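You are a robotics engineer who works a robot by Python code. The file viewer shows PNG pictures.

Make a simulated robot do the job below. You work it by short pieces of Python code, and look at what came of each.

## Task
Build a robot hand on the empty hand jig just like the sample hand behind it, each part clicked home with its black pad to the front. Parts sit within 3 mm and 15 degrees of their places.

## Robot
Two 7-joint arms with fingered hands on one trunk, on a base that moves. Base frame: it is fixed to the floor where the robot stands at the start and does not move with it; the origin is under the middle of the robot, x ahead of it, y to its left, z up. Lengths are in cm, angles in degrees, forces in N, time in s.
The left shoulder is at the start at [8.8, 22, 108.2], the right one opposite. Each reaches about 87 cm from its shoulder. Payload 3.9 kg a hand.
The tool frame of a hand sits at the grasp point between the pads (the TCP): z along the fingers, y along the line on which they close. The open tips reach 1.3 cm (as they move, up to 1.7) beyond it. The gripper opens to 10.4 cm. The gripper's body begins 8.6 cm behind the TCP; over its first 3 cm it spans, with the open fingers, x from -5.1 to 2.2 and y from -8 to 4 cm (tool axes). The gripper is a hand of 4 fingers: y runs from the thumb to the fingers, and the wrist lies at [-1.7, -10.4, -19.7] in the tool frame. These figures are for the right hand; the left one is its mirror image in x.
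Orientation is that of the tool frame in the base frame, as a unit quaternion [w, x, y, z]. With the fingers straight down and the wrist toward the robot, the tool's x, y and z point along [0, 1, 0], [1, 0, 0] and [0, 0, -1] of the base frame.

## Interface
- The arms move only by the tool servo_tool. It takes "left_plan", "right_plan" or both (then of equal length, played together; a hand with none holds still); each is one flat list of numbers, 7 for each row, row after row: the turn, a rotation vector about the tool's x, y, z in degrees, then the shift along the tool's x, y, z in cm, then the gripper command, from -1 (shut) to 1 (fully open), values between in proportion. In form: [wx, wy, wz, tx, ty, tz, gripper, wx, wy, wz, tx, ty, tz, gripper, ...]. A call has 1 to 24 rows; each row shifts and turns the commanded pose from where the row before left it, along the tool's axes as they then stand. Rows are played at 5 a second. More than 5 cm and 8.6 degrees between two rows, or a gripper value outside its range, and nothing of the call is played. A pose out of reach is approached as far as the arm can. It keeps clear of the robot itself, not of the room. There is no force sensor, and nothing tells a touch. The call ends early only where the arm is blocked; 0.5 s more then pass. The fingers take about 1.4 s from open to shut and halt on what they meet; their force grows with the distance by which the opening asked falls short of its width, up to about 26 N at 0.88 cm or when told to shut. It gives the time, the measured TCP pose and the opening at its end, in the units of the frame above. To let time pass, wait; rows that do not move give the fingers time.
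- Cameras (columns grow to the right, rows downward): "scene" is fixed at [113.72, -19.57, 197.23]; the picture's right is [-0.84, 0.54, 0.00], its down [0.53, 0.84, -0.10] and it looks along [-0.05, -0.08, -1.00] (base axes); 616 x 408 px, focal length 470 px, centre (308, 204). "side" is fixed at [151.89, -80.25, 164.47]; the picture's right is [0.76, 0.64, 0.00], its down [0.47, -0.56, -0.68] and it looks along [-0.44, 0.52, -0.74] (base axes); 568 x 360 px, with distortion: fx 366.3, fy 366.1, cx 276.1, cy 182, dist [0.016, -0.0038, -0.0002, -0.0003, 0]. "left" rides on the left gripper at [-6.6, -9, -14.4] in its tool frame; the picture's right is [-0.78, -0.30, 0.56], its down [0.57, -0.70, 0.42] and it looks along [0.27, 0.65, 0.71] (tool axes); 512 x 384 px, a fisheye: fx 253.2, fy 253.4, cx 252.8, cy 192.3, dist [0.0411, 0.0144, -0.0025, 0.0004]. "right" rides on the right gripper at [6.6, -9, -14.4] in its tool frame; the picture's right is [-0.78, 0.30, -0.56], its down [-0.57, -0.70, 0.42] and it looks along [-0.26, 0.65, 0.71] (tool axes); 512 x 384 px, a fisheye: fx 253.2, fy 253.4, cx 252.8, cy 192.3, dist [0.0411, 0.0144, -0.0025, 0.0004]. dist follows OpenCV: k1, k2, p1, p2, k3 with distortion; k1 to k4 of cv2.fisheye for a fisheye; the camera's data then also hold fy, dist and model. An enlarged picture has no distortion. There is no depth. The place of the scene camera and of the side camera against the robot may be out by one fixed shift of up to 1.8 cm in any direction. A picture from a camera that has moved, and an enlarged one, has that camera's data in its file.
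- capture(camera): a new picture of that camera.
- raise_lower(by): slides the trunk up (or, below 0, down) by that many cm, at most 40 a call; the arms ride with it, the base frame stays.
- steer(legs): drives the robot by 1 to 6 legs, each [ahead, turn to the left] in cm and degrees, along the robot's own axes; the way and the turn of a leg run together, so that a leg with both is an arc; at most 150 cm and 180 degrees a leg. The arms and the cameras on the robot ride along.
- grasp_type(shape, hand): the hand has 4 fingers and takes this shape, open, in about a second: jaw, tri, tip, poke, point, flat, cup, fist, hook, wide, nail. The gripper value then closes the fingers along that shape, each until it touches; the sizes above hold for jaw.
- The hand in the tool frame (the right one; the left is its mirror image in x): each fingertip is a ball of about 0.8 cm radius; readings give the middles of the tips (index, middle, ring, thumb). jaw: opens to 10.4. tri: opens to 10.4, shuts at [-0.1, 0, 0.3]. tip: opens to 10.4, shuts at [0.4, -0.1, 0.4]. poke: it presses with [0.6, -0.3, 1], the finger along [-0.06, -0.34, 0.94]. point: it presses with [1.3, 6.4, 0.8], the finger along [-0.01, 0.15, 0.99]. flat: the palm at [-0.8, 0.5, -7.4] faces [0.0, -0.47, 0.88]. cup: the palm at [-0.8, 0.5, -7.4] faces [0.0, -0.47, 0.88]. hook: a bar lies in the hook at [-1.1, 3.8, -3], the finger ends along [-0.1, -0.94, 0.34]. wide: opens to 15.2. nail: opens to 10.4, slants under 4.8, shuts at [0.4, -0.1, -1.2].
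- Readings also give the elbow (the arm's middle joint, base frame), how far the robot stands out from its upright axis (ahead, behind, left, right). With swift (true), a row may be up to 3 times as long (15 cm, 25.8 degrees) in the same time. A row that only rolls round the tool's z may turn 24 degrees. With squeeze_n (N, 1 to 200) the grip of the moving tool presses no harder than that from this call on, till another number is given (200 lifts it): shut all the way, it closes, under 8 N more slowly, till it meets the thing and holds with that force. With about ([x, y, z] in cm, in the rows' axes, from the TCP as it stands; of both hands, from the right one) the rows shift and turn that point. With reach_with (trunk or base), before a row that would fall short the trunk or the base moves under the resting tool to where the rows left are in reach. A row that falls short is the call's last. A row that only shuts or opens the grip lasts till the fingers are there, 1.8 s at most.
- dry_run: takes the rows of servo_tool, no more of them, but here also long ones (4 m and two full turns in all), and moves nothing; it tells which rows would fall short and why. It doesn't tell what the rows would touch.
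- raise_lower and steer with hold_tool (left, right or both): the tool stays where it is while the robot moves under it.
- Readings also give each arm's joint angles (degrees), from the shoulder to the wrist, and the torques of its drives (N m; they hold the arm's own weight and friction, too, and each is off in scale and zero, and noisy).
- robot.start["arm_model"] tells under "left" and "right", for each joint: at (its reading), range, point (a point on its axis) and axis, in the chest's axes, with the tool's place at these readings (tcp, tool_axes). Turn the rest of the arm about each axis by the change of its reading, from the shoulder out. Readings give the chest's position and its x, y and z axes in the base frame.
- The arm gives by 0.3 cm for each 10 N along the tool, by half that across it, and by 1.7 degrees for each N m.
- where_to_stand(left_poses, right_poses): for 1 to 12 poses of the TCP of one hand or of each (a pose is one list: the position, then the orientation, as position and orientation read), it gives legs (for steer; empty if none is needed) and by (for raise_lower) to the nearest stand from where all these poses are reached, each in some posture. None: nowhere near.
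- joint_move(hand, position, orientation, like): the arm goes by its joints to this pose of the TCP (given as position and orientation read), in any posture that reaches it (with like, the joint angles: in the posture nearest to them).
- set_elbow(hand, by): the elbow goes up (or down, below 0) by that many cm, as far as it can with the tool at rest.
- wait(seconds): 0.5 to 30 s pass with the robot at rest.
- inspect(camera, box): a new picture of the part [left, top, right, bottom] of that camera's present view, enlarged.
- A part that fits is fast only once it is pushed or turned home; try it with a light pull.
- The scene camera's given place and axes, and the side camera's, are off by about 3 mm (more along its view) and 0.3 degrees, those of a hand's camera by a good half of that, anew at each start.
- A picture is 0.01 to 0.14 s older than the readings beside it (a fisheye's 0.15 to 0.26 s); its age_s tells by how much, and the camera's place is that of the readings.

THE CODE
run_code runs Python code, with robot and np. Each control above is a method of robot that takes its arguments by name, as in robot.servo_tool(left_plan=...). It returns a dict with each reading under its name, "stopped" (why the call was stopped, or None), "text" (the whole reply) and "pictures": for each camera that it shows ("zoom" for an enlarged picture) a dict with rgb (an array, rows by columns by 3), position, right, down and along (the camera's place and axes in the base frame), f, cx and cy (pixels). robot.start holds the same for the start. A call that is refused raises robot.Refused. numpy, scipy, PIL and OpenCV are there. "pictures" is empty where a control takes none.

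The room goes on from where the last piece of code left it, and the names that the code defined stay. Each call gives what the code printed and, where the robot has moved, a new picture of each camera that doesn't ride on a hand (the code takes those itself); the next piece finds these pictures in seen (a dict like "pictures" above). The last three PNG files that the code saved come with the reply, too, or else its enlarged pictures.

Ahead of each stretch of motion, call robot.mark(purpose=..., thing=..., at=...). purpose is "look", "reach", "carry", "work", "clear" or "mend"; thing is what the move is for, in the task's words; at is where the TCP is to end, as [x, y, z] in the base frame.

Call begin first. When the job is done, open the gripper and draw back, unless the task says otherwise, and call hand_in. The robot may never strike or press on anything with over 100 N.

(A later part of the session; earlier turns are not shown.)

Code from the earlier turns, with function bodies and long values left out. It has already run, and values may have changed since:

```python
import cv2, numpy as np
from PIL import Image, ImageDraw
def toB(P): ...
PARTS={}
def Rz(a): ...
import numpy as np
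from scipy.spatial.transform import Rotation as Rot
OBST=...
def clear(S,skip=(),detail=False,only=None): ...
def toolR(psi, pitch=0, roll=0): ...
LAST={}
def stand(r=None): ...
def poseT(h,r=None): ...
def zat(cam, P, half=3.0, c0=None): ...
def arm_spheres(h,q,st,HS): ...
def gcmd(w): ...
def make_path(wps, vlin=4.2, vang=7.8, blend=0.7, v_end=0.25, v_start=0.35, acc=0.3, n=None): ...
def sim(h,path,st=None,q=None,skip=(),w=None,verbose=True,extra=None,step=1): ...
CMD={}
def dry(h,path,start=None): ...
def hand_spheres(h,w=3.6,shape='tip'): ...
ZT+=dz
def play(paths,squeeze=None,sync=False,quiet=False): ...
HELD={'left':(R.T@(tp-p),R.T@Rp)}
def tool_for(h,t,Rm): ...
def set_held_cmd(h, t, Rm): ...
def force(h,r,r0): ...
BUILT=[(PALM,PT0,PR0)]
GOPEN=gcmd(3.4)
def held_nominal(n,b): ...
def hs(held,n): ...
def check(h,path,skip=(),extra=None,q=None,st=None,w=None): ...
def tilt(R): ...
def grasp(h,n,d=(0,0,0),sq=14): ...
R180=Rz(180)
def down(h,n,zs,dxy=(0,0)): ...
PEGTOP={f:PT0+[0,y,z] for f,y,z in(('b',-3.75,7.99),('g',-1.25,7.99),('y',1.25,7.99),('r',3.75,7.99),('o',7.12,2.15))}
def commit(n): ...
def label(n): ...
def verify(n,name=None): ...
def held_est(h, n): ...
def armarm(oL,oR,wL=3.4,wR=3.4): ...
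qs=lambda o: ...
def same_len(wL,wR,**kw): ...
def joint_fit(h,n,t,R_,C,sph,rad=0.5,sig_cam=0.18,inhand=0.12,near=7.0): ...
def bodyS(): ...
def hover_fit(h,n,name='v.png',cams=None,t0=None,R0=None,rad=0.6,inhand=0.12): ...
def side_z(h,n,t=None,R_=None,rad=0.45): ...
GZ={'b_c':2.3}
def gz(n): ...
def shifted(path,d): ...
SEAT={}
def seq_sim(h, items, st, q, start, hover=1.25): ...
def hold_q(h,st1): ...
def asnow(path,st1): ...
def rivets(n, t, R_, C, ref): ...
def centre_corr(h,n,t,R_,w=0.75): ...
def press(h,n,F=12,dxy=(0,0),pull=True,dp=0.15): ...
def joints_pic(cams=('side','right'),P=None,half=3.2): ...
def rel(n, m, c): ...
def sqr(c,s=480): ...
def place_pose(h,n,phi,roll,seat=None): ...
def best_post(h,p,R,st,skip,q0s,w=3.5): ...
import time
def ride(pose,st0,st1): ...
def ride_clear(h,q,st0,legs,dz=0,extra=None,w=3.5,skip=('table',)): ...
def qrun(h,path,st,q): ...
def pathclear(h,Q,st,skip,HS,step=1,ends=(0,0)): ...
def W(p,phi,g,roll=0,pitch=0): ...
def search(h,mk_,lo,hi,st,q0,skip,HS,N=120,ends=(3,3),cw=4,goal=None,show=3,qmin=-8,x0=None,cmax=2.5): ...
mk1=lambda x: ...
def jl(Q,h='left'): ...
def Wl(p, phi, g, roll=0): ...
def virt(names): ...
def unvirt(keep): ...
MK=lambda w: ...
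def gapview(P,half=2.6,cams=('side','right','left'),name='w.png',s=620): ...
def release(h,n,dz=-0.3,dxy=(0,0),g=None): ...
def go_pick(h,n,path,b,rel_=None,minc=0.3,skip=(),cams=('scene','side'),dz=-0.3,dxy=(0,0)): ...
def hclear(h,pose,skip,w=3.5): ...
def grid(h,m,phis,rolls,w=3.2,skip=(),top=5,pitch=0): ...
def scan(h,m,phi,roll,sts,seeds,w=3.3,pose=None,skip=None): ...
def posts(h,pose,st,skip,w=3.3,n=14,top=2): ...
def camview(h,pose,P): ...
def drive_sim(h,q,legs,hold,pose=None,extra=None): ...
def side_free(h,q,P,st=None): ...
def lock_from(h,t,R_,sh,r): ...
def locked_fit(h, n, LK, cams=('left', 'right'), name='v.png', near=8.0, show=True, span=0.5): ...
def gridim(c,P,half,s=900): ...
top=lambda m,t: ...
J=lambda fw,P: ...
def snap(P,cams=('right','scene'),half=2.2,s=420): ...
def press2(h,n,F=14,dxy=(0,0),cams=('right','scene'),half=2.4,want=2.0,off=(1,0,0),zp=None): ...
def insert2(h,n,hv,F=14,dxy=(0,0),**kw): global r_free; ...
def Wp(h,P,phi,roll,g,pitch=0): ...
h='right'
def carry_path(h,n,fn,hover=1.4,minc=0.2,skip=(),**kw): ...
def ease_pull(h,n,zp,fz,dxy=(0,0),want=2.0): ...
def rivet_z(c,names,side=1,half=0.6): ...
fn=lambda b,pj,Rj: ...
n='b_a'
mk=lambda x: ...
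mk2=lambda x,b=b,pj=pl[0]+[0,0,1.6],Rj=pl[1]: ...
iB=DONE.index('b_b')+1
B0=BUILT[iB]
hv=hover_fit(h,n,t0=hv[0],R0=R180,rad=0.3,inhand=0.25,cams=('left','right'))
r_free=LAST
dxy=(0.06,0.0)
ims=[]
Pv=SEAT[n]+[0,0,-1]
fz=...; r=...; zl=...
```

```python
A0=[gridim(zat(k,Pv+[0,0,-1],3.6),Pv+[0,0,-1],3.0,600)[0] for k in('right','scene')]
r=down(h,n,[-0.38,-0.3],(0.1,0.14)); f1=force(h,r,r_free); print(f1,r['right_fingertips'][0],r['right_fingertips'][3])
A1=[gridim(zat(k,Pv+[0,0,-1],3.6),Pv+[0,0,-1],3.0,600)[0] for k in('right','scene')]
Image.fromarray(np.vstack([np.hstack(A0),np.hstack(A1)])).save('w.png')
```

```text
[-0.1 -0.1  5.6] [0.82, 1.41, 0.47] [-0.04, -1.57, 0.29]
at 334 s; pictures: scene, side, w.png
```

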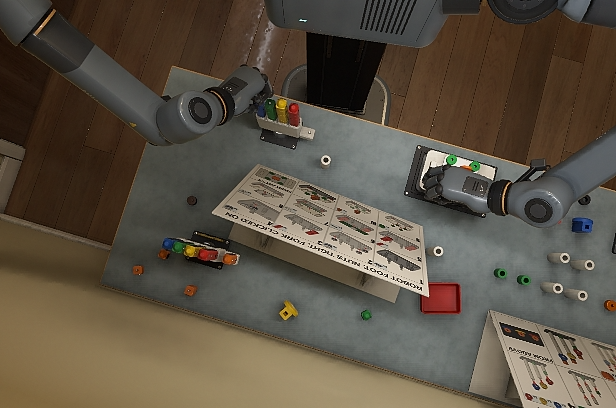

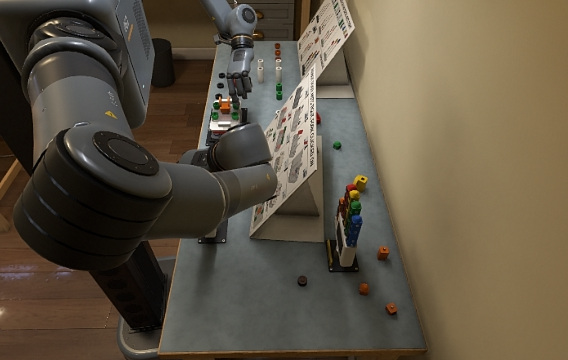

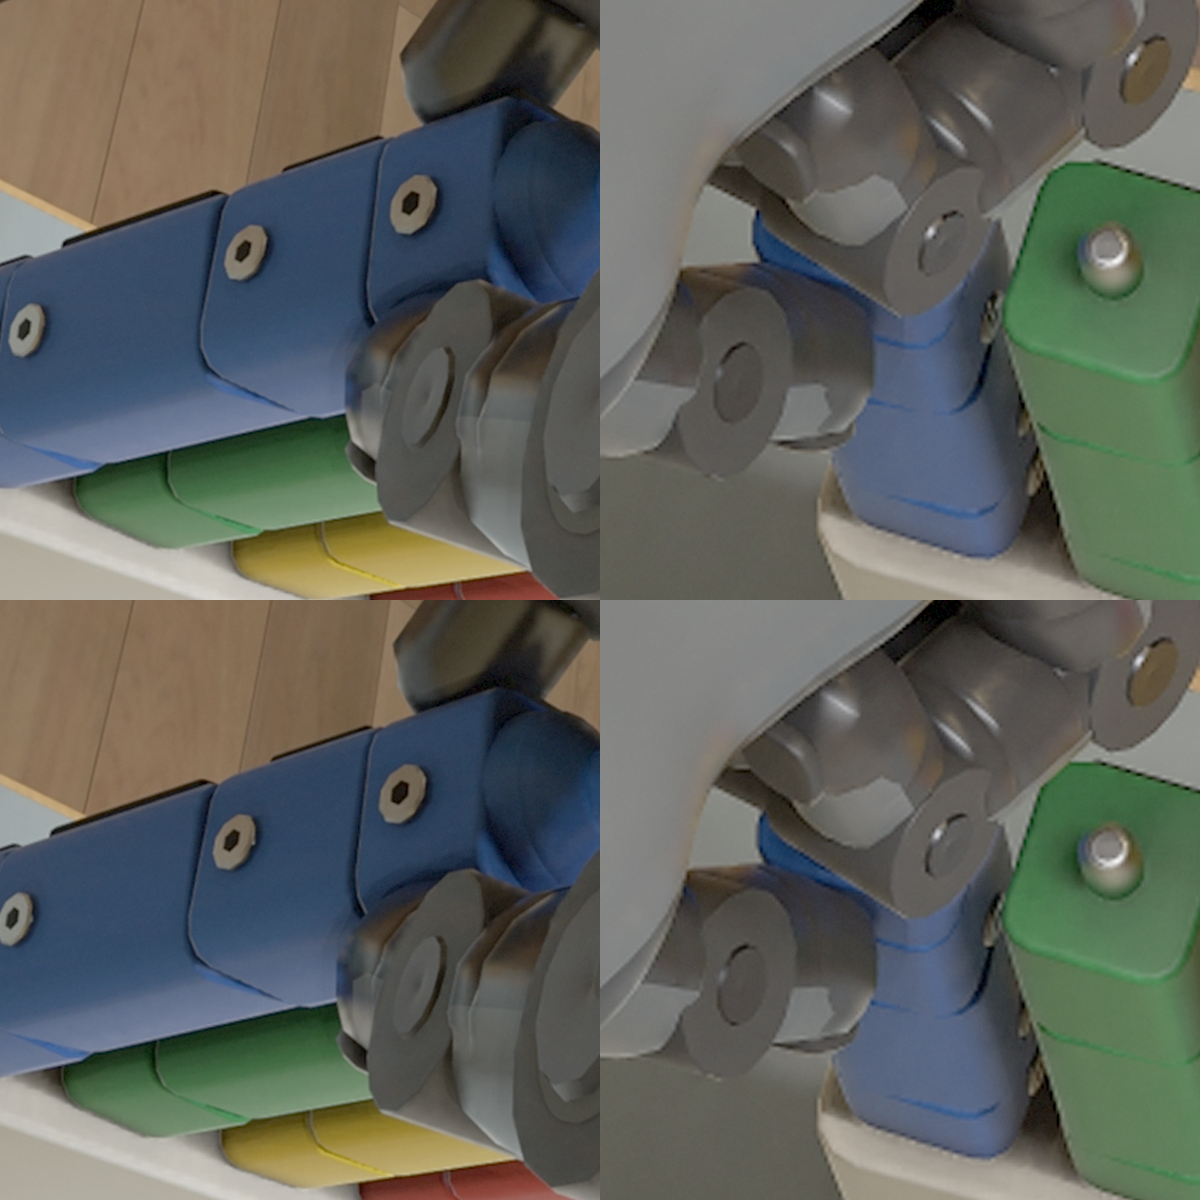

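```python
commit('b_a'); LOOSE=False; a=CMD['right']; st=stand()
for P_,ph,pi,ro in(([12,-25,96],115,8,0),([14,-22,96],125,10,0),([14,-22,96],130,10,-10)):
    pose=(np.array(P_,float),toolR(ph,pi,ro)); pR=make_path([(a[0],a[1],GOPEN),(a[0]+[0,-0.3,3.2],a[1],GOPEN),(a[0]+[5,-7,2.5],Rz(-12)@a[1],GOPEN),(pose[0],pose[1],GOPEN)],blend=1.0,v_start=.3)
    print(P_,ph,camview('right',pose,[[0,-1.1,107.5],[0,-3.6,102]])); o,s=check('right',pR,skip=('table',)); print('   side',side_free('right',o[-1][1],SEAT['g_b']+[0,0,2]))
n='g_b'; GZ[n]=1.0; grid('left',n,range(-58,-38,3),range(-30,-3,3),w=3.4,top=6)
for phi,roll in((-46,-21),(-50,-15),(-52,-12)):
    b,pl=place_pose('left',n,phi,roll); print(phi,roll,hclear('left',b,(n,'table'))[:2],hclear('left',pl,(n,'Bg'),2.1)[:3])
```

```text
[12, -25, 96] 115 (array([ 11., -38., 109.]), [(339, 49, 3.4), (307, 74, 3.0)])
   11 rows ok [(0.43, 'Bb', 26), (1.5, 'Bg', 26), (2.24, 'By', 37), (4.58, 'Br', 37)] body 6.6 q [  60.   99. -120.   96.  -24.   60.   30.] el [ -2. -38. 141.] maxdq 6.0 margin 8
   side 5.8
[14, -22, 96] 125 (array([ 15., -35., 109.]), [(342, 61, 3.0), (307, 84, 2.5)])
   10 rows ok [(0.43, 'Bb', 26), (1.5, 'Bg', 26), (2.25, 'By', 37), (4.58, 'Br', 37)] body 6.6 q [  62.   91. -118.   92.  -28.   65.   31.] el [  1. -37. 140.] maxdq 8.0 margin 8
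   side 2.9
[14, -22, 96] 130 (array([ 14., -36., 107.]), [(356, 80, 2.2), (319, 97, 1.7)])
   10 rows ok [(0.43, 'Bb', 26), (1.5, 'Bg', 26), (2.25, 'By', 37), (4.58, 'Br', 37)] body 6.6 q [  60.   94. -118.   94.  -25.   63.   18.] el [  0. -38. 140.] maxdq 8.0 margin 8
   side 4.2
g_b (np.float64(1.69), -58, -15, [(1.97, 'card', 50), (2.39, 'cardbase', 32), (3.18, 'cardrib', 50)], np.float64(1.39))
g_b (np.float64(1.69), -55, -15, [(1.8, 'card', 50), (2.29, 'cardbase', 32), (2.68, 'cardrib', 50)], np.float64(1.39))
g_b (np.float64(1.67), -58, -18, [(2.43, 'cardbase', 32), (2.5, 'card', 50), (3.67, 'wall', 17)], np.float64(1.37))
g_b (np.float64(1.67), -55, -18, [(2.3, 'card', 50), (2.33, 'cardbase', 32), (3.55, 'cardrib', 50)], np.float64(1.37))
g_b (np.float64(1.67), -52, -18, [(2.12, 'card', 50), (2.22, 'cardbase', 32), (3.08, 'cardrib', 50)], np.float64(1.37))
g_b (np.float64(1.67), -49, -18, [(1.96, 'card', 50), (2.13, 'cardbase', 32), (2.61, 'cardrib', 50)], np.float64(1.37))
-46 -21 [(2.05, 'cardbase', 32), (2.26, 'card', 50)] [(0.8, 'By', 9), (0.96, 'Bb', 33), (3.14, 'Br', 9)]
-50 -15 [(1.56, 'card', 50), (1.86, 'cardrib', 50)] [(0.69, 'By', 9), (0.85, 'Bb', 33), (3.01, 'Br', 9)]
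-52 -12 [(1.2, 'card', 50), (1.32, 'cardrib', 50)] [(0.63, 'By', 9), (0.79, 'Bb', 33), (2.94, 'Br', 9)]
at 334 s; pictures: none, as the robot has not moved
```

```python
h='left'; phi,roll=-48,-19; b,pl=place_pose(h,n,phi,roll); aL=CMD[h]; qL=np.array(LAST['left_joint angles'])
mk=lambda x:MK([(aL[0],aL[1],GOPEN),Wp(h,x[:3],x[3],x[4],GOPEN),(b[0]+[x[5],x[6],x[7]],Rz(x[8])@b[1],GOPEN),(b[0]+[0,0.3,3.3],b[1],GOPEN),(b[0],b[1],GOPEN)])
t0=time.time(); r1=search(h,mk,[16,42,96,-100,-15,-2,5,5,-15],[28,52,106,-55,10,2,13,11,0],st,qL,(n,'table'),hand_spheres(h,3.5),N=70,ends=(0,0),cmax=2.0); print(time.time()-t0)
hd=held_nominal(n,b); HS=np.vstack([hand_spheres(h,2.1),hs(hd,n)])
mk2=lambda x,b=b,pj=pl[0]+[0,0,1.7],Rj=pl[1]:MK([(b[0],b[1],-1),(b[0]+[0,0.8,3],b[1],-1),(b[0]+[x[0],x[1],x[2]],Rz(-8)@b[1],-1),Wp(h,x[3:6],x[6],-19,-1),Wp(h,x[7:10],x[10],-19,-1),(pj+[x[11],1.0,3.0],Rz(4)@Rj,-1),(pj+[0,-0.2,1.3],Rj,-1),(pj,Rj,-1)])
r2=search(h,mk2,[-3,6,5,14,38,100,-125,4,10,108,-175,0],[2,14,14,28,50,116,-70,16,28,116,-130,3],st,r1[5][-1],(n,'table'),HS,N=100,ends=(0,3),cmax=1.8,qmin=-12); print(time.time()-t0)
```

```text
sc 13.9 [26.0, 50.0, 102.0, -100.0, 5.0, 2.0, 5.0, 5.0, -15.0] dq 11 m 24 c 0.8 18 rows; end [  58.   36. -104.   42.  -13.   36.  110.]
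  sc 12.8 [24.0, 50.0, 104.0, -96.0, 7.0, 2.0, 5.0, 5.0, -14.0] dq 13 m 27 c 0.9 18 rows; end [  58.   36. -105.   42.  -12.   36.  109.]
  sc 12.5 [26.0, 52.0, 106.0, -85.0, 4.0, 2.0, 5.0, 5.0, -14.0] dq 13 m 27 c 0.9 19 rows; end [  58.   36. -104.   42.  -13.   36.  110.]
7.389164447784424
  sc 12.4 [1.0, 9.0, 6.0, 26.0, 43.0, 115.0, -103.0, 14.0, 25.0, 108.0, -130.0, 1.0] dq 10 m 22 c 0.9 26 rows; end [  98.   -0. -100.   80.  -45.   79.   90.]
  sc 12.3 [2.0, 7.0, 5.0, 24.0, 45.0, 116.0, -95.0, 16.0, 28.0, 109.0, -131.0, 0.0] dq 10 m 22 c 1.0 27 rows; end [ 97.  -0. -99.  80. -46.  80.  91.]
  sc 12.2 [2.0, 7.0, 6.0, 24.0, 46.0, 116.0, -103.0, 15.0, 28.0, 108.0, -133.0, 1.0] dq 10 m 22 c 0.9 27 rows; end [ 97.  -0. -99.  80. -46.  80.  90.]
18.827346801757812
at 334 s; pictures: none, as the robot has not moved
```

```python
o=sim(h,r1[6],skip=(n,'table'),step=1)
HSo=hand_spheres(h,3.5); print('camera at pick',(HSo[-4,:3]@b[1].T+b[0]).round(1))
for z in(96,100,104,108,111,113): print(z,[round(float(min(OBST[k](np.array([[x,y,z]]))[0] for k in('card','cardrib'))),1) for x,y in((28,36),(30,36),(28,39),(30,39),(26,41),(28,41))])
o=sim(h,r2[6],skip=(n,'table'),q=r1[5][-1],extra=hs(hd,n),w=2.1,step=2)
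```

```text
0 ok [  7.7  37.1 100.6] [ 49.  99. -99. 117. -25.  43.  40.] el [-16.  61. 141.] [(5.18, 'fork', 50), (6.62, 'foot', 50), (10.16, 'card', 50)] body 21.7
1 ok [  9.4  38.3 100.8] [ 51.  98. -99. 113. -26.  45.  42.] el [-15.  61. 141.] [(6.79, 'fork', 26), (7.42, 'foot', 26), (8.99, 'card', 50)] body 23.5
2 ok [ 11.9  40.  101.1] [ 53.  96. -98. 109. -26.  47.  46.] el [-14.  61. 140.] [(7.35, 'card', 37), (8.29, 'fork', 26), (8.94, 'foot', 26)] body 26.2
3 ok [ 15.   42.2 101.4] [ 56.  93. -97. 102. -26.  50.  50.] el [-12.  61. 140.] [(4.9, 'card', 37), (8.71, 'tube2', 50), (8.76, 'cardrib', 37)] body 28.6
4 ok [ 18.4  44.5 101.8] [ 58.  89. -97.  94. -26.  54.  54.] el [-10.  61. 139.] [(4.02, 'card', 37), (9.24, 'tube2', 26), (9.45, 'cardrib', 23)] body 28.5
5 ok [ 21.7  46.9 102.2] [ 61.  84. -97.  85. -26.  57.  57.] el [ -8.  60. 138.] [(4.8, 'card', 23), (9.84, 'tube2', 26), (10.69, 'cardrib', 20)] body 28.2
6 ok [ 24.9  48.8 102.3] [ 63.  79. -98.  75. -26.  61.  60.] el [ -6.  60. 137.] [(5.84, 'card', 20), (11.4, 'tube2', 26), (11.68, 'card2', 50)] body 27.9
7 ok [ 27.5  48.3 101.3] [ 64.  73. -99.  68. -25.  61.  65.] el [ -3.  58. 136.] [(5.7, 'card', 20), (10.01, 'card2', 49), (11.76, 'cardrib', 20)] body 27.4
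8 ok [29.7 46.2 99.4] [  64.   67. -100.   63.  -23.   59.   72.] el [ -1.  57. 134.] [(5.22, 'card', 17), (8.16, 'card2', 63), (10.31, 'cardrib', 20)] body 26.8
9 ok [31.8 43.9 97.5] [  64.   60. -102.   57.  -21.   58.   79.] el [  1.  55. 133.] [(6.34, 'card', 59), (6.67, 'card2', 64), (8.89, 'scrap', 50)] body 26.0
10 ok [33.9 41.6 95.5] [  64.   52. -103.   48.  -18.   57.   86.] el [  3.  52. 131.] [(4.87, 'card2', 15), (7.0, 'scrap', 50), (7.28, 'wall', 34)] body 25.0
11 ok [36.  39.3 93.6] [  63.   43. -105.   37.  -15.   58.   92.] el [  5.  49. 128.] [(2.78, 'card2', 15), (4.68, 'wall', 34), (5.71, 'scrap', 50)] body 23.5
12 ok [37.6 37.  91.8] [  62.   34. -107.   26.  -11.   59.   98.] el [  7.  45. 126.] [(2.51, 'card2', 15), (2.73, 'wall', 34), (3.73, 'card', 67)] body 21.7
13 ok [37.6 34.7 90.6] [  61.   37. -105.   36.  -13.   49.  105.] el [  6.  47. 126.] [(1.53, 'card', 67), (2.81, 'wall', 34), (4.59, 'card2', 15)] body 22.2
14 ok [37.1 33.  89.6] [  61.   40. -104.   45.  -14.   40.  110.] el [  5.  48. 127.] [(0.83, 'card', 67), (3.56, 'wall', 34), (4.16, 'cardbase', 50)] body 22.7
15 ok [36.8 32.2 88.1] [  59.   39. -104.   45.  -14.   37.  111.] el [  5.  48. 126.] [(1.28, 'card', 67), (3.01, 'cardbase', 50), (3.56, 'cardrib', 67)] body 22.4
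16 ok [36.8 31.8 86.9] [  58.   37. -104.   43.  -13.   36.  110.] el [  5.  47. 125.] [(1.82, 'card', 67), (2.39, 'cardbase', 50), (2.97, 'cardrib', 67)] body 21.8
17 ok [36.7 31.7 86.3] [  58.   36. -104.   42.  -13.   36.  110.] el [  5.  47. 124.] [(2.05, 'card', 67), (2.11, 'cardbase', 49), (2.75, 'cardrib', 67)] body 21.6
camera at pick [ 28.2  35.5 103.7]
96 [4.3, 5.0, 7.3, 7.7, 6.3, 8.0]
100 [4.6, 5.6, 5.6, 7.3, 4.7, 6.2]
104 [3.7, 5.5, 3.7, 5.4, 3.4, 4.6]
108 [1.8, 3.5, 1.9, 3.5, 2.9, 3.4]
111 [0.3, 2.0, 1.1, 2.2, 3.1, 3.1]
113 [0.9, 2.3, 1.4, 2.5, 3.6, 3.2]
0 ok [36.8 32.2 87.4] [  59.   38. -104.   44.  -14.   36.  110.] el [  5.  48. 125.] [(1.54, 'card', 67), (3.02, 'cardbase', 49), (3.36, 'cardrib', 67)] body 22.1
2 ok [37.3 35.7 90.4] [  61.   41. -104.   42.  -14.   43.  109.] el [  5.  49. 127.] [(1.23, 'card', 67), (3.32, 'wall', 34), (4.69, 'card2', 15)] body 23.0
4 ok [36.8 40.7 94.9] [  64.   43. -106.   34.  -14.   60.  101.] el [  6.  49. 128.] [(2.48, 'card2', 15), (3.44, 'wall', 34), (6.61, 'card', 67)] body 23.5
6 ok [ 33.2  41.7 102.2] [  72.   54. -106.   49.  -21.   68.   97.] el [  4.  52. 134.] [(5.58, 'card2', 15), (6.81, 'wall', 51), (6.87, 'card', 59)] body 25.5
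8 ok [ 29.5  42.6 109.6] [  80.   62. -107.   58.  -27.   79.   92.] el [  3.  54. 139.] [(1.16, 'card', 22), (7.93, 'wall', 16), (9.48, 'cardrib', 23)] body 26.2
10 ok [ 25.6  41.3 114. ] [  86.   67. -107.   69.  -32.   85.   88.] el [  1.  55. 142.] [(3.04, 'card', 26), (9.45, 'wall', 16), (9.97, 'cardrib', 26)] body 26.2
12 ok [ 21.2  34.9 111.9] [  86.   68. -106.   84.  -37.   79.   90.] el [  1.  55. 142.] [(2.0, 'card', 37), (6.04, 'cardrib', 71), (12.48, 'wall', 16)] body 26.2
14 ok [ 16.7  28.3 109.5] [  86.   63. -107.   93.  -41.   73.   93.] el [  3.  54. 142.] [(4.38, 'card', 40), (5.69, 'cardrib', 37), (14.75, 'wall', 15)] body 25.9
16 ok [ 12.5  21.4 108.5] [  88.   54. -106.   99.  -44.   70.   95.] el [  6.  50. 141.] [(6.53, 'card', 15), (7.75, 'cardrib', 40), (16.33, 'Br', 20)] body 22.5
18 ok [  8.5  14.2 109.3] [  91.   40. -104.   99.  -45.   71.   97.] el [ 10.  44. 141.] [(7.31, 'card', 15), (9.2, 'Br', 30), (10.45, 'By', 30)] body 17.0
20 ok [  4.6   6.9 110.1] [  95.   24. -101.   95.  -45.   74.   97.] el [ 12.  36. 141.] [(3.61, 'Br', 26), (4.36, 'By', 30), (7.32, 'Bg', 37)] body 11.5
22 ok [  1.1   0.6 110.4] [ 98.   8. -98.  86. -44.  78.  94.] el [ 12.  28. 140.] [(1.27, 'By', 71), (2.8, 'Br', 71), (3.93, 'Bg', 71)] body 6.7
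24 ok [ -0.2  -1.4 108.4] [ 98.   0. -99.  80. -45.  79.  91.] el [ 12.  24. 139.] [(0.46, 'By', 71), (1.42, 'Bg', 71), (1.74, 'Bb', 71)] body 5.6
25 ok [ -0.3  -1.6 107.9] [  98.   -0. -100.   80.  -45.   79.   90.] el [ 12.  24. 138.] [(0.45, 'By', 71), (0.95, 'Bg', 71), (1.28, 'Bb', 71)] body 5.6
at 334 s; pictures: none, as the robot has not moved
```

```python
MKs=lambda w,bl=0.8:make_path(w,blend=bl,v_end=.15,acc=.22,v_start=.3)
for phi,roll in((-50,-24),(-52,-27)):
    b,pl=place_pose(h,n,phi,roll); print('==',phi,roll,hclear(h,b,(n,'table'))[:3],hclear(h,pl,(n,'Bg'),2.1)[:3])
    mk=lambda x:MKs([(aL[0],aL[1],GOPEN),Wp(h,x[:3],x[3],x[4],GOPEN),(b[0]+[x[5],x[6],x[7]],Rz(x[8])@b[1],GOPEN),(b[0]+[0.5,0.7,2.0],b[1],GOPEN),(b[0],b[1],GOPEN)])
    r1=search(h,mk,[20,44,95,-100,-20,-4,5,2.5,-12],[29,50,104,-60,5,1,11,7,0],st,qL,(n,'table'),hand_spheres(h,3.5),N=70,ends=(0,0),cmax=2.0,cw=6,show=2)
    o,s=check(h,r1[6],skip=(n,'table')); print('   to link',min(clear(arm_spheres(h,x[1],st,hand_spheres(h,3.45))[0],only=(n,)).min() for x in o).round(2))
```

```text
== -50 -24 [(2.2, 'cardbase', 32), (3.01, 'card', 50), (3.51, 'wall', 17)] [(0.68, 'By', 9), (0.85, 'Bb', 33), (3.0, 'Br', 9)]
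  sc 23.7 [20.0, 49.0, 99.0, -97.0, 5.0, -1.0, 10.0, 7.0, -3.0] dq 10 m 25 c 2.0 18 rows; end [  57.   29. -109.   27.   -5.   48.  108.]
  sc 23.6 [21.0, 49.0, 99.0, -94.0, 4.0, -1.0, 10.0, 7.0, -3.0] dq 10 m 25 c 2.0 18 rows; end [  57.   29. -109.   27.   -5.   48.  108.]
   18 rows ok [(2.0, 'card', 67), (2.23, 'cardbase', 49), (2.85, 'card2', 15), (3.24, 'wall', 34)] body 20.0 q [  57.   29. -109.   27.   -5.   48.  108.] el [  6.  44. 123.] maxdq 10.0 margin 25
   to link 0.24
== -52 -27 [(2.3, 'cardbase', 32), (3.16, 'wall', 17), (3.72, 'card', 50)] [(0.62, 'By', 9), (0.8, 'Bb', 33), (2.93, 'Br', 9)]
Traceback (most recent call last):
  File "code213", line 6, in <module>
    o,s=check(h,r1[6],skip=(n,'table')); print('   to link',min(clear(arm_spheres(h,x[1],st,hand_spheres(h,3.45))[0],only=(n,)).min() for x in o).round(2))
                ~~^^^
TypeError: 'NoneType' object is not subscriptable
at 334 s; pictures: none, as the robot has not moved
```

```python
phi,roll=-50,-23; b,pl=place_pose(h,n,phi,roll); G37=gcmd(3.7)
wL=[(aL[0],aL[1],GOPEN),Wp(h,[20.5,49,99],-96,4,G37),(b[0]+[-1,10,6.5],Rz(-3)@b[1],G37),(b[0]+[0.5,0.7,1.9],b[1],G37),(b[0],b[1],G37)]
pL=MKs(wL); oL,sL=check(h,pL,skip=(n,'table')); print('   to link',min(clear(arm_spheres(h,x[1],st,hand_spheres(h,3.65))[0],only=(n,)).min() for x in oL).round(2))
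hd=held_nominal(n,b); HS=np.vstack([hand_spheres(h,2.1),hs(hd,n)])
mk2=lambda x,b=b,pj=pl[0]+[0,0,1.7],Rj=pl[1]:MKs([(b[0],b[1],-1),(b[0]+[0.4,0.9,1.6],b[1],-1),(b[0]+[-1,10,6],Rz(-3)@b[1],-1),Wp(h,x[:3],x[3],x[4],-1),Wp(h,x[5:8],x[8],-20,-1),(pj+[x[9],1.0,3.2],Rz(4)@Rj,-1),(pj+[0,-0.2,1.4],Rj,-1),(pj,Rj,-1)])
r2=search(h,mk2,[16,44,98,-115,-20,6,18,104,-165,0],[26,51,106,-75,0,15,36,112,-115,3],st,oL[-1][1],(n,'table'),HS,N=80,ends=(0,3),cmax=2.0,cw=6,qmin=-12,show=2)
o2,s2=check(h,r2[6],skip=(n,'table'),q=oL[-1][1],extra=hs(hd,n),w=2.1)
poseR=(np.array([13,-24,96.]),toolR(120,9,0)); a=CMD['right']
pR=make_path([(a[0],a[1],GOPEN),(a[0]+[0,-0.3,3.2],a[1],GOPEN),(a[0]+[5,-7,2.5],Rz(-12)@a[1],GOPEN),(poseR[0],poseR[1],GOPEN)],blend=1.0,v_start=.3)
oR,sR=check('right',pR,skip=('table',)); print(armarm(qs(o2),[oR[-1][1]]),dry('right',pR,CMD['right']),dry('left',pL,CMD['left']))
```

```text
18 rows ok [(1.79, 'card', 67), (2.14, 'cardbase', 49), (3.06, 'card2', 16), (3.34, 'wall', 34)] body 20.4 q [  58.   31. -109.   31.   -6.   46.  107.] el [  6.  44. 123.] maxdq 9.0 margin 27
   to link 0.28
  sc 20.0 [22.0, 47.0, 106.0, -95.0, -14.0, 11.0, 36.0, 111.0, -122.0, 2.0] dq 10 m 18 c 1.9 26 rows; end [  99.   -4. -100.   76.  -45.   84.   91.]
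  sc 19.8 [22.0, 47.0, 105.0, -91.0, -16.0, 10.0, 34.0, 111.0, -115.0, 2.0] dq 10 m 18 c 1.8 26 rows; end [  99.   -4. -100.   76.  -45.   84.   91.]
   26 rows ok [(0.45, 'By', 71), (0.95, 'Bg', 71), (1.28, 'Bb', 71), (1.92, 'card', 67)] body 5.5 q [  99.   -4. -100.   76.  -45.   84.   91.] el [ 11.  22. 138.] maxdq 10.0 margin 19
   10 rows ok [(0.43, 'Bb', 26), (1.51, 'Bg', 26), (2.28, 'By', 37), (4.61, 'Br', 37)] body 6.6 q [  61.   95. -119.   93.  -26.   63.   30.] el [ -0. -38. 141.] maxdq 8.0 margin 8
16.2 True True
at 334 s; pictures: scene, side
```

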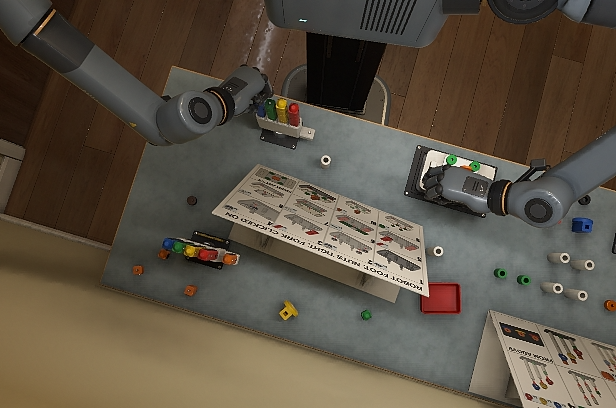

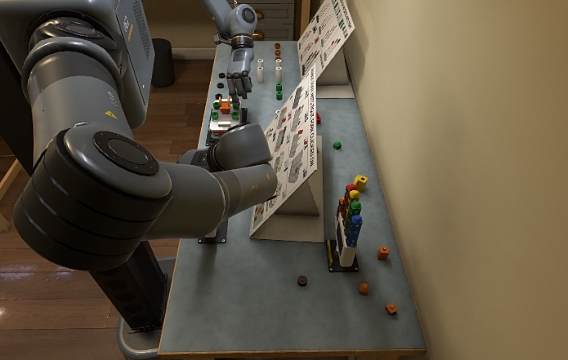

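```python
release('right','b_a',-0.28)
a=CMD['right']; pR=make_path([(a[0],a[1],GOPEN),(a[0]+[0,-0.3,3.4],a[1],GOPEN),(a[0]+[5,-7,2.7],Rz(-12)@a[1],GOPEN),(poseR[0],poseR[1],GOPEN)],blend=1.0,v_start=.3)
robot.mark(purpose='clear',thing=label('b_a'),at=list(toB(poseR[0])))
play({'right':pR})
for m in('b_b','b_a','g_a'): verify(m)
Cc=gapview(SEAT['b_b']+[0,0,0],4.8,('side','right','scene'),s=640)
res_=go_pick('left',n,pL,b)
```

```text
t=338.4 right p [ 13.07 -23.99  96.25] err (array([0.07, 0.01, 0.25]), array([0.16, 0.13, 0.14])) w 3.55 q [  64.   96. -123.   94.  -25.   64.   30.] el [ -0. -38. 141.] st [-22.48   9.59   7.65 136.2 ] [(9.42, 'table', 50), (14.14, 'brown', 50), (15.93, 'sample', 52)]
verify b_b [ 0.07  0.05 -0.06] [ -0.9  -1.2 177.9] [(('scene', 62, 0.77), 0.2), (('side', 92, 0.86), 0.14)]
verify b_a [0.08 0.02 0.  ] [ -2.9   1.3 180.3] [(('scene', 201, 0.52), 0.13), (('side', 176, 0.74), 0.25)]
verify g_a [0.09 0.02 0.01] [ -1.8   0.3 180. ] [(('scene', 157, 0.82), 0.19), (('side', 119, 0.87), 0.19)]
   18 rows ok [(1.79, 'card', 67), (2.14, 'cardbase', 49), (3.06, 'card2', 16), (3.34, 'wall', 34)] body 20.6 q [  58.   31. -108.   32.   -7.   46.  108.] el [  6.  45. 123.] maxdq 9.0 margin 27
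t=342.5 left p [36.77 31.85 86.34] err (array([0.01, 0.11, 0.02]), array([ 0.02,  0.16, -0.18])) w 3.53 q [  58.   32. -107.   32.   -8.   46.  108.] el [  6.  45. 123.] st [-22.47   9.57   7.65 136.22] [(0.14, 'table', 26), (0.48, 'g_b', 50), (2.13, 'cardbase', 49)]
hand cam: link off map [-0.02  0.12] yaw -42.7/-42.7 [(('left', 250, 0.67), 0.23)] tips in link frame [[2.76, -0.28, 0.86], [-2.52, 0.17, 1.03]]
at 342 s; pictures: scene, side, w.png, v.png
```

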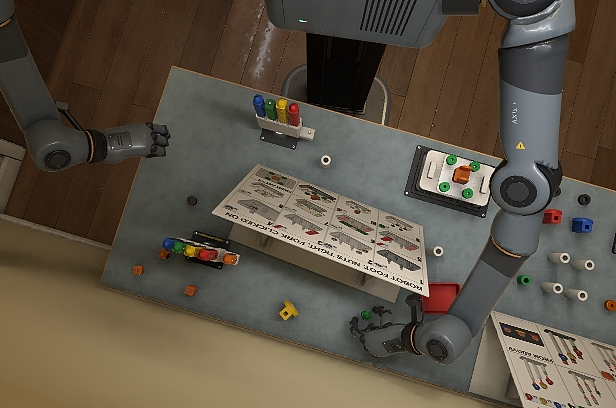

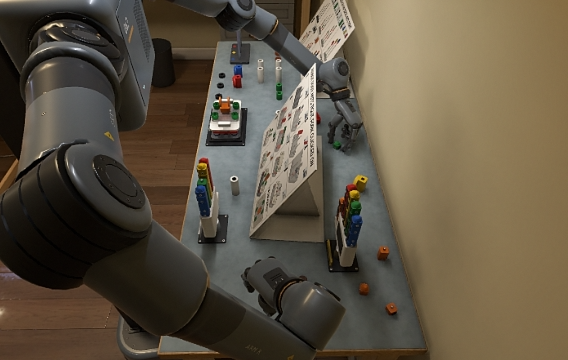

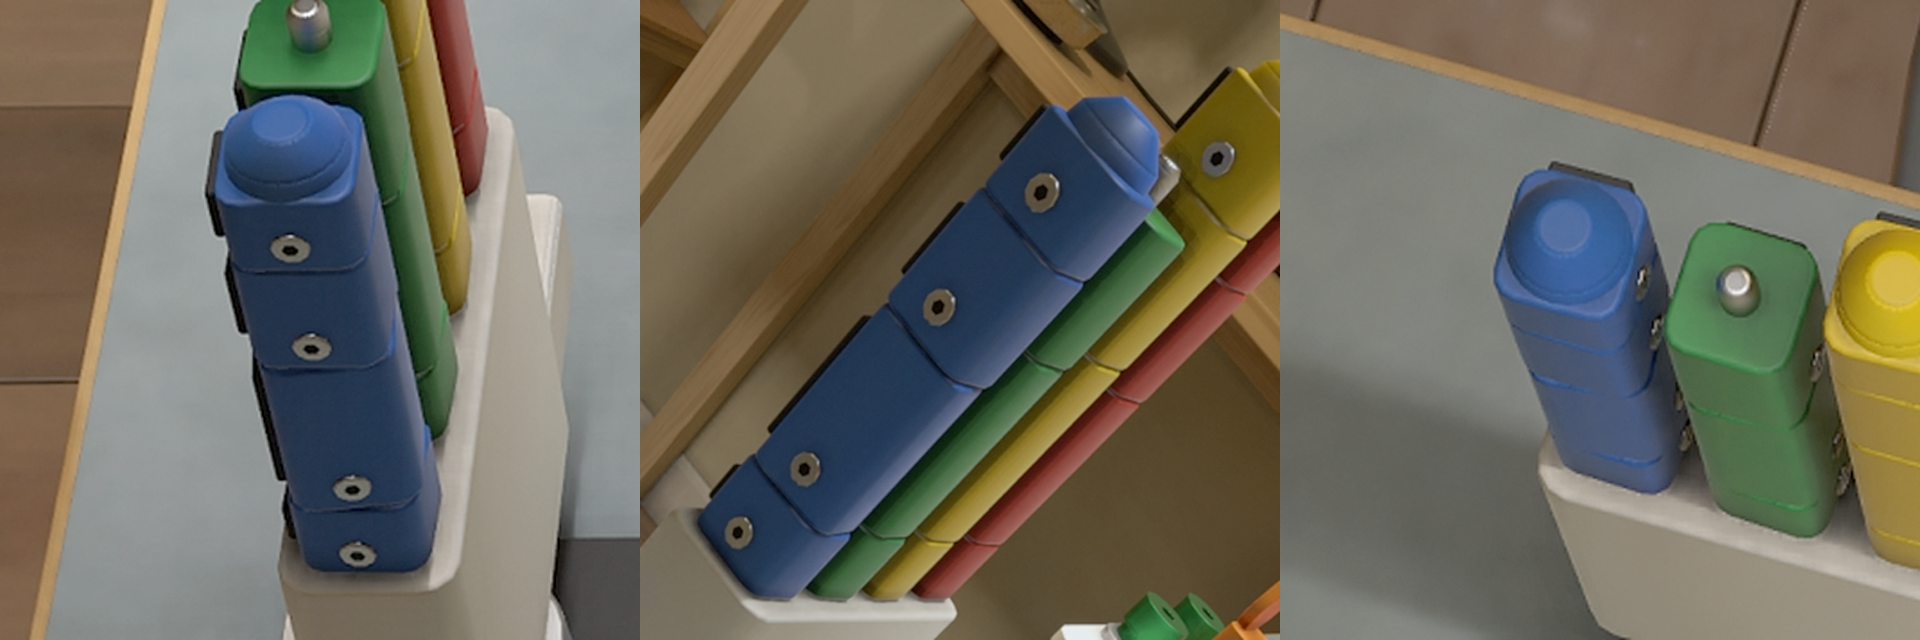

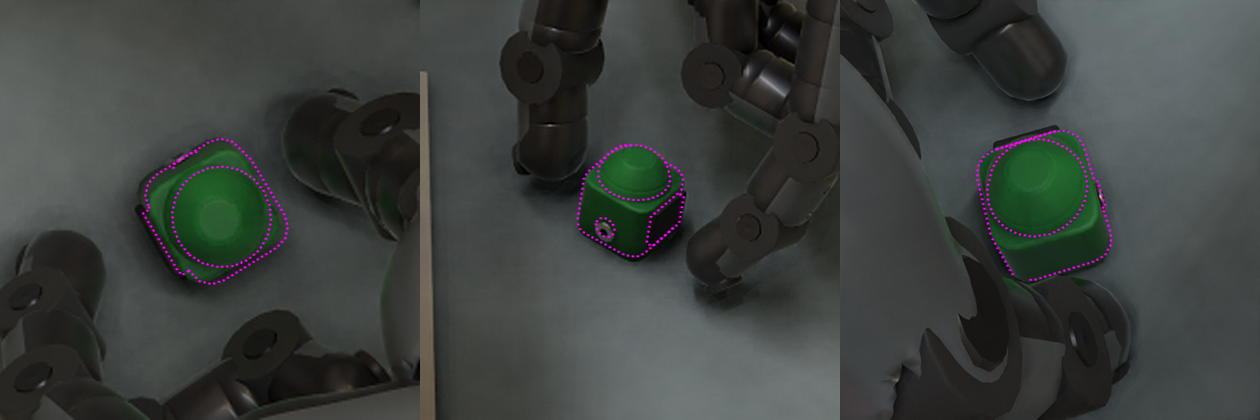

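```python
d=centre_corr(h,n,*res_); print(d); grasp(h,n,d*0.7,14); HELD[h]=held_est(h,n)
hv=carry_path(h,n,lambda b,pj,Rj:mk2(np.array([22,47,106,-95,-14,11,36,111,-122,2.]),b,pj,Rj),hover=2.3)
```

```text
[0. 0. 0.]
closed w 1.57 tips [[-0.7, 1.49, 0.4], [0.23, -1.64, 0.18]] link [36.67 31.61 85.21] [ -3.   -0.8 310.4] [(('left', 147, 0.64), 0.19)] tips in link frame [[1.49, -0.18, 0.92], [-1.76, 0.11, 1.01]]
   26 rows ok [(0.66, 'By', 71), (1.55, 'Bg', 71), (1.73, 'Bb', 71), (1.93, 'card', 67)] body 5.7 q [ 98.  -2. -99.  76. -44.  83.  97.] el [ 11.  23. 138.] maxdq 10.0 margin 21
t=351.0 left p [ -0.12  -1.35 108.55] err (array([-0.07,  0.11,  0.09]), array([-0.25, -0.17,  0.06])) w 1.55 q [  98.   -2. -100.   77.  -44.   82.   97.] el [ 11.  23. 138.] st [-22.31   9.64   7.65 136.4 ] [(0.86, 'By', 26), (2.18, 'Bg', 26), (2.58, 'Bb', 26)]
tips [-0.7, 1.49, 0.4] [-0.14, -1.68, 0.31]
link - seat [-0.1   0.01  2.29] by cmd [0.  0.  2.3] cam shift {'left': array([-0.39, -0.02, -0.24]), 'right': array([-0.11,  0.33, -0.02])} tilt x,y / yaw [  1.4  -2.  179. ] 
   [('sc-l', 128, 0.81, 0.14), ('le-l', 101, 0.81, 0.22), ('le-r', 465, 0.94, 0.17), ('ri-l', 89, 0.8, 0.18), ('ri-r', 512, 0.93, 0.13)] tips in link [[1.87, -0.23, 0.75], [-1.34, -0.42, 0.9]]
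at 351 s; pictures: scene, side, v.png
```

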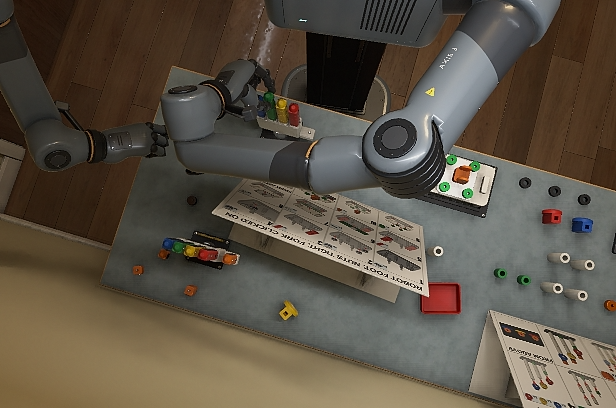

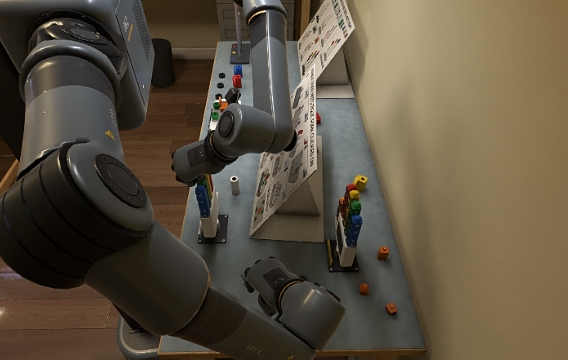

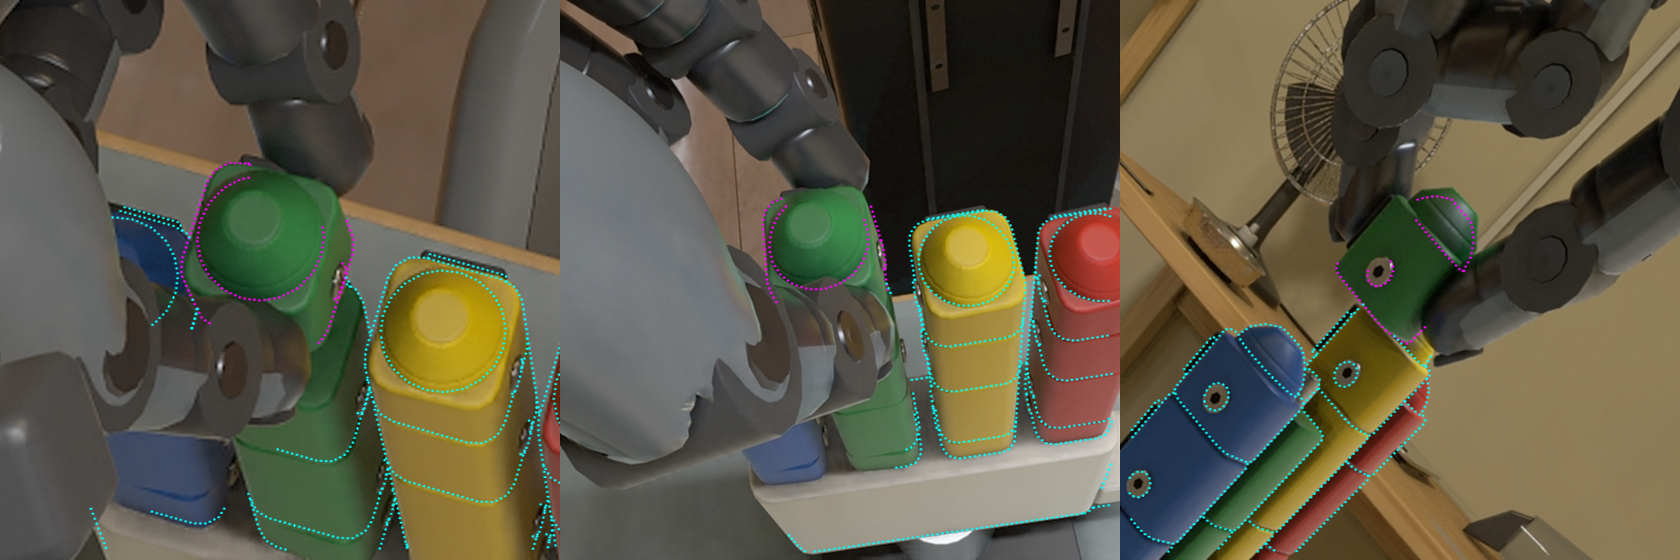

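```python
def halfR(t,R_,k=0.5,cen=np.array([0,0,0.8])):
    Rh=Rot.from_rotvec(k*Rot.from_matrix(R_@R180.T).as_rotvec()).as_matrix()@R180; return t+R_@cen-Rh@cen,Rh
set_held_cmd(h,*halfR(*hv)); dxy=(0.07,0.01)
r=down(h,n,[2.0,1.55,1.3],dxy); hv=hover_fit(h,n,t0=SEAT[n]+[0.07,0,1.3],R0=R180,rad=0.3,inhand=0.25)
```

```text
link - seat [0.22 0.09 1.39] by cmd [0.07 0.01 1.3 ] cam shift {'left': array([-0.33, -0.08,  0.19]), 'right': array([-0.1 ,  0.41, -0.01])} tilt x,y / yaw [ -0.2  -2.4 180.5] 
   [('sc-l', 127, 0.87, 0.22), ('le-l', 106, 0.8, 0.2), ('le-r', 508, 0.85, 0.21), ('ri-l', 94, 0.86, 0.23), ('ri-r', 546, 0.94, 0.13)] tips in link [[1.89, -0.04, 1.07], [-1.33, -0.19, 1.17]]
at 352 s; pictures: scene, side, v.png
```

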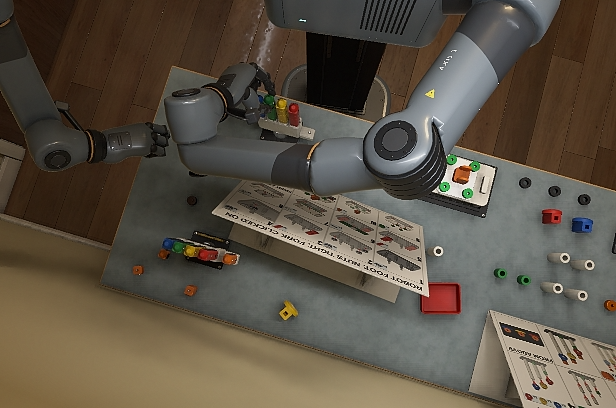

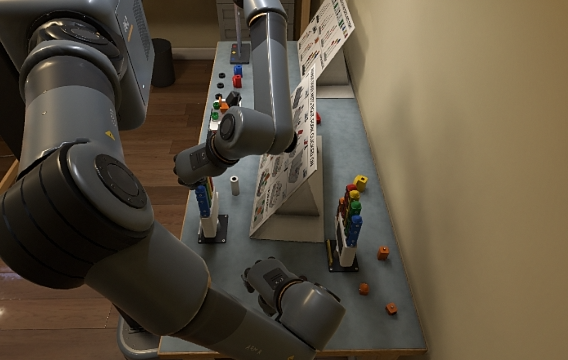

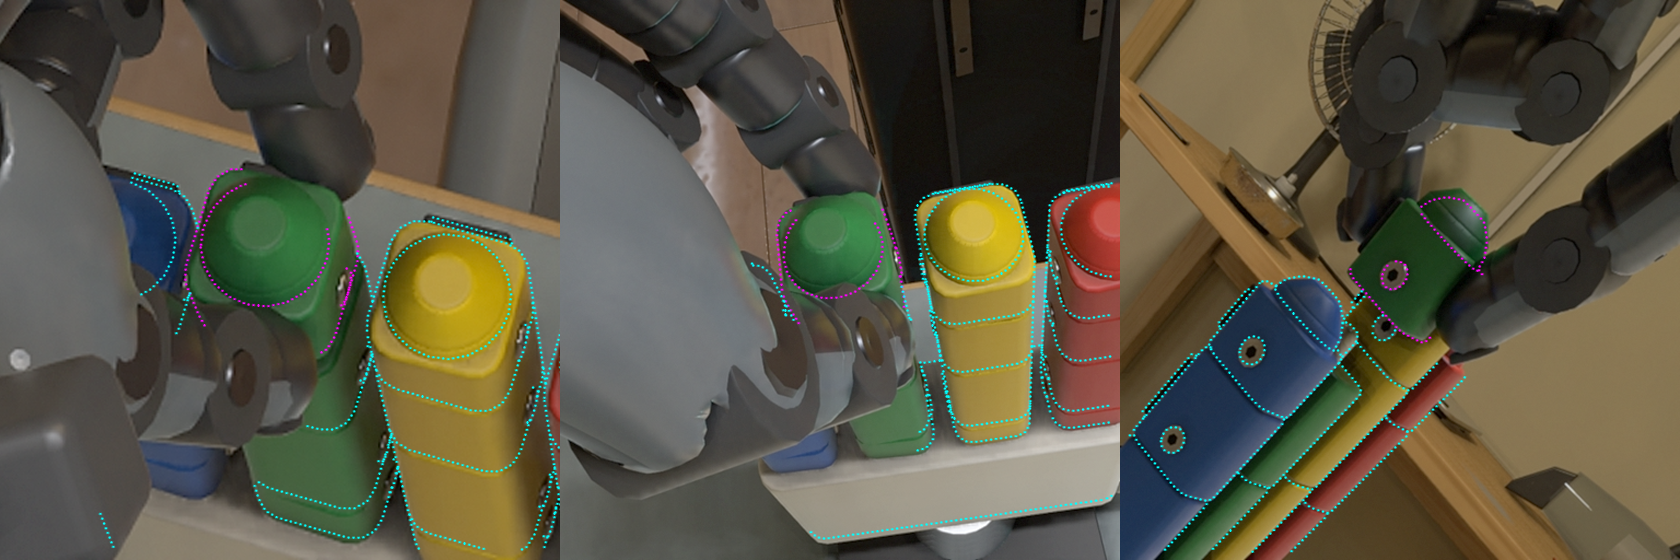

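```python
Pt=lambda m,t:t+[0,0,PARTS[m]['top']-ZT]
tg=SEAT[n]+[0.07,0.01,1.3]; ty=SEAT['y_b']+[0.07,-0.01,0.08]; tb_=SEAT['b_a']+[0.08,0.02,0.0]; ims=[]; FW={}
for cam,Pc,pts in(('scene',Pt(n,tg)+[0,1.2,-0.5],[Pt(n,tg),Pt('y_b',ty)]),('left',Pt(n,tg)+[0,1.2,-0.5],[Pt(n,tg),Pt('y_b',ty)]),('right',tg+[0,-1.5,-0.5],[tg+[0,-1.03,.59],ty+[0,-1.03,.59],tb_+[0,-1.03,.59]])):
    c=zat(cam,Pc,3.4); im,inv,fw=gridim(c,Pc,2.6,640); FW[cam]=(fw,pts)
    for Pw in pts: x,y=fw(Pw)[0]; cv2.drawMarker(im,(int(round(x)),int(round(y))),(255,0,255),cv2.MARKER_CROSS,14,1); print(cam,round(x),round(y))
    ims.append(im)
Image.fromarray(np.hstack(ims)).save('w.png')
```

```text
scene 173 260
scene 472 367
left 165 317
left 477 301
right 445 213
right 450 354
right 107 423
at 352 s; pictures: w.png
```

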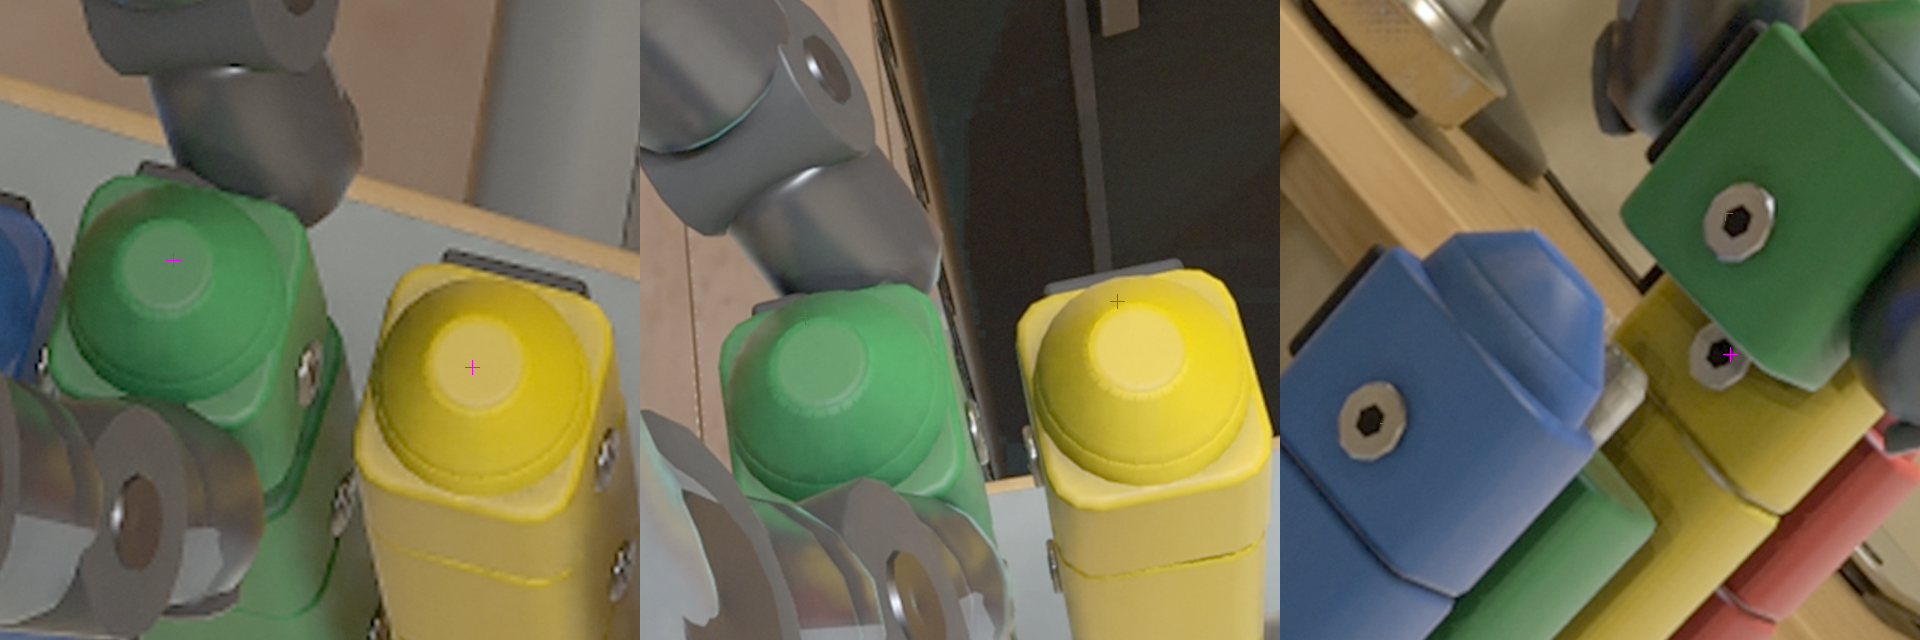

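```python
import inspect as _i
print(CMD['left'], poseT('left'))
print(HELD['left'])
print(hv)
```

```text
(array([  0.1 ,  -1.42, 107.48]), array([[ 0.23, -0.97, -0.02],
       [-0.88, -0.22,  0.42],
       [-0.41, -0.08, -0.91]])) (array([  0.11,  -1.44, 107.51]), array([[ 0.24, -0.97, -0.02],
       [-0.88, -0.22,  0.42],
       [-0.41, -0.08, -0.91]]))
(array([0.17, 0.23, 1.16]), array([[-0.23,  0.88, -0.41],
       [ 0.97,  0.22, -0.08],
       [ 0.02, -0.42, -0.91]]))
(array([  0.05,  -1.05, 106.44]), array([[-1.  ,  0.01, -0.  ],
       [-0.01, -1.  , -0.04],
       [-0.  , -0.04,  1.  ]]))
at 352 s; pictures: none, as the robot has not moved
```

```python
h='left'; n='g_b'
t_,Rh=halfR(SEAT['g_b']+np.array([0.19,0.05,1.39]),hv[1],k=0.4)
print(t_-SEAT['g_b'],tilt(Rh))
f1=insert2(h,n,(t_,Rh),dxy=(0.07,0.01),cams=('right','scene'))
print(f1)
```

```text
[0.19 0.03 1.39] [ -0.1  -0.9 180.2]
on peg: force [ 0.4  0.3 -4.8] lag [0.04 0.06 0.21]
RESISTS
False
at 354 s; pictures: scene, side
```

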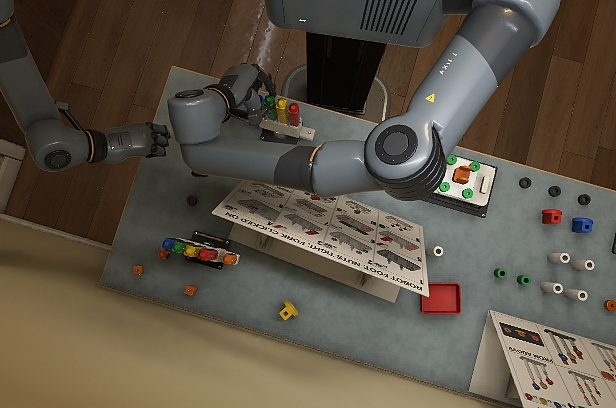

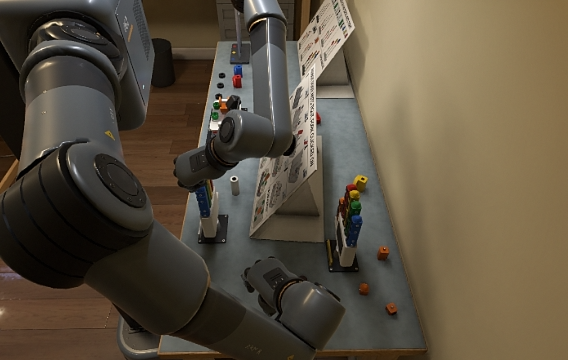

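```python
Cc=gapview(PEGTOP['g']+[0,0,0.6],2.6,('side','right','left'),'w.png',620)
Image.fromarray(sqr(zat('scene',PEGTOP['g']+[0,0,1.0],3.0),600)).save('v.png')
```

```text
at 354 s; pictures: w.png, v.png
```

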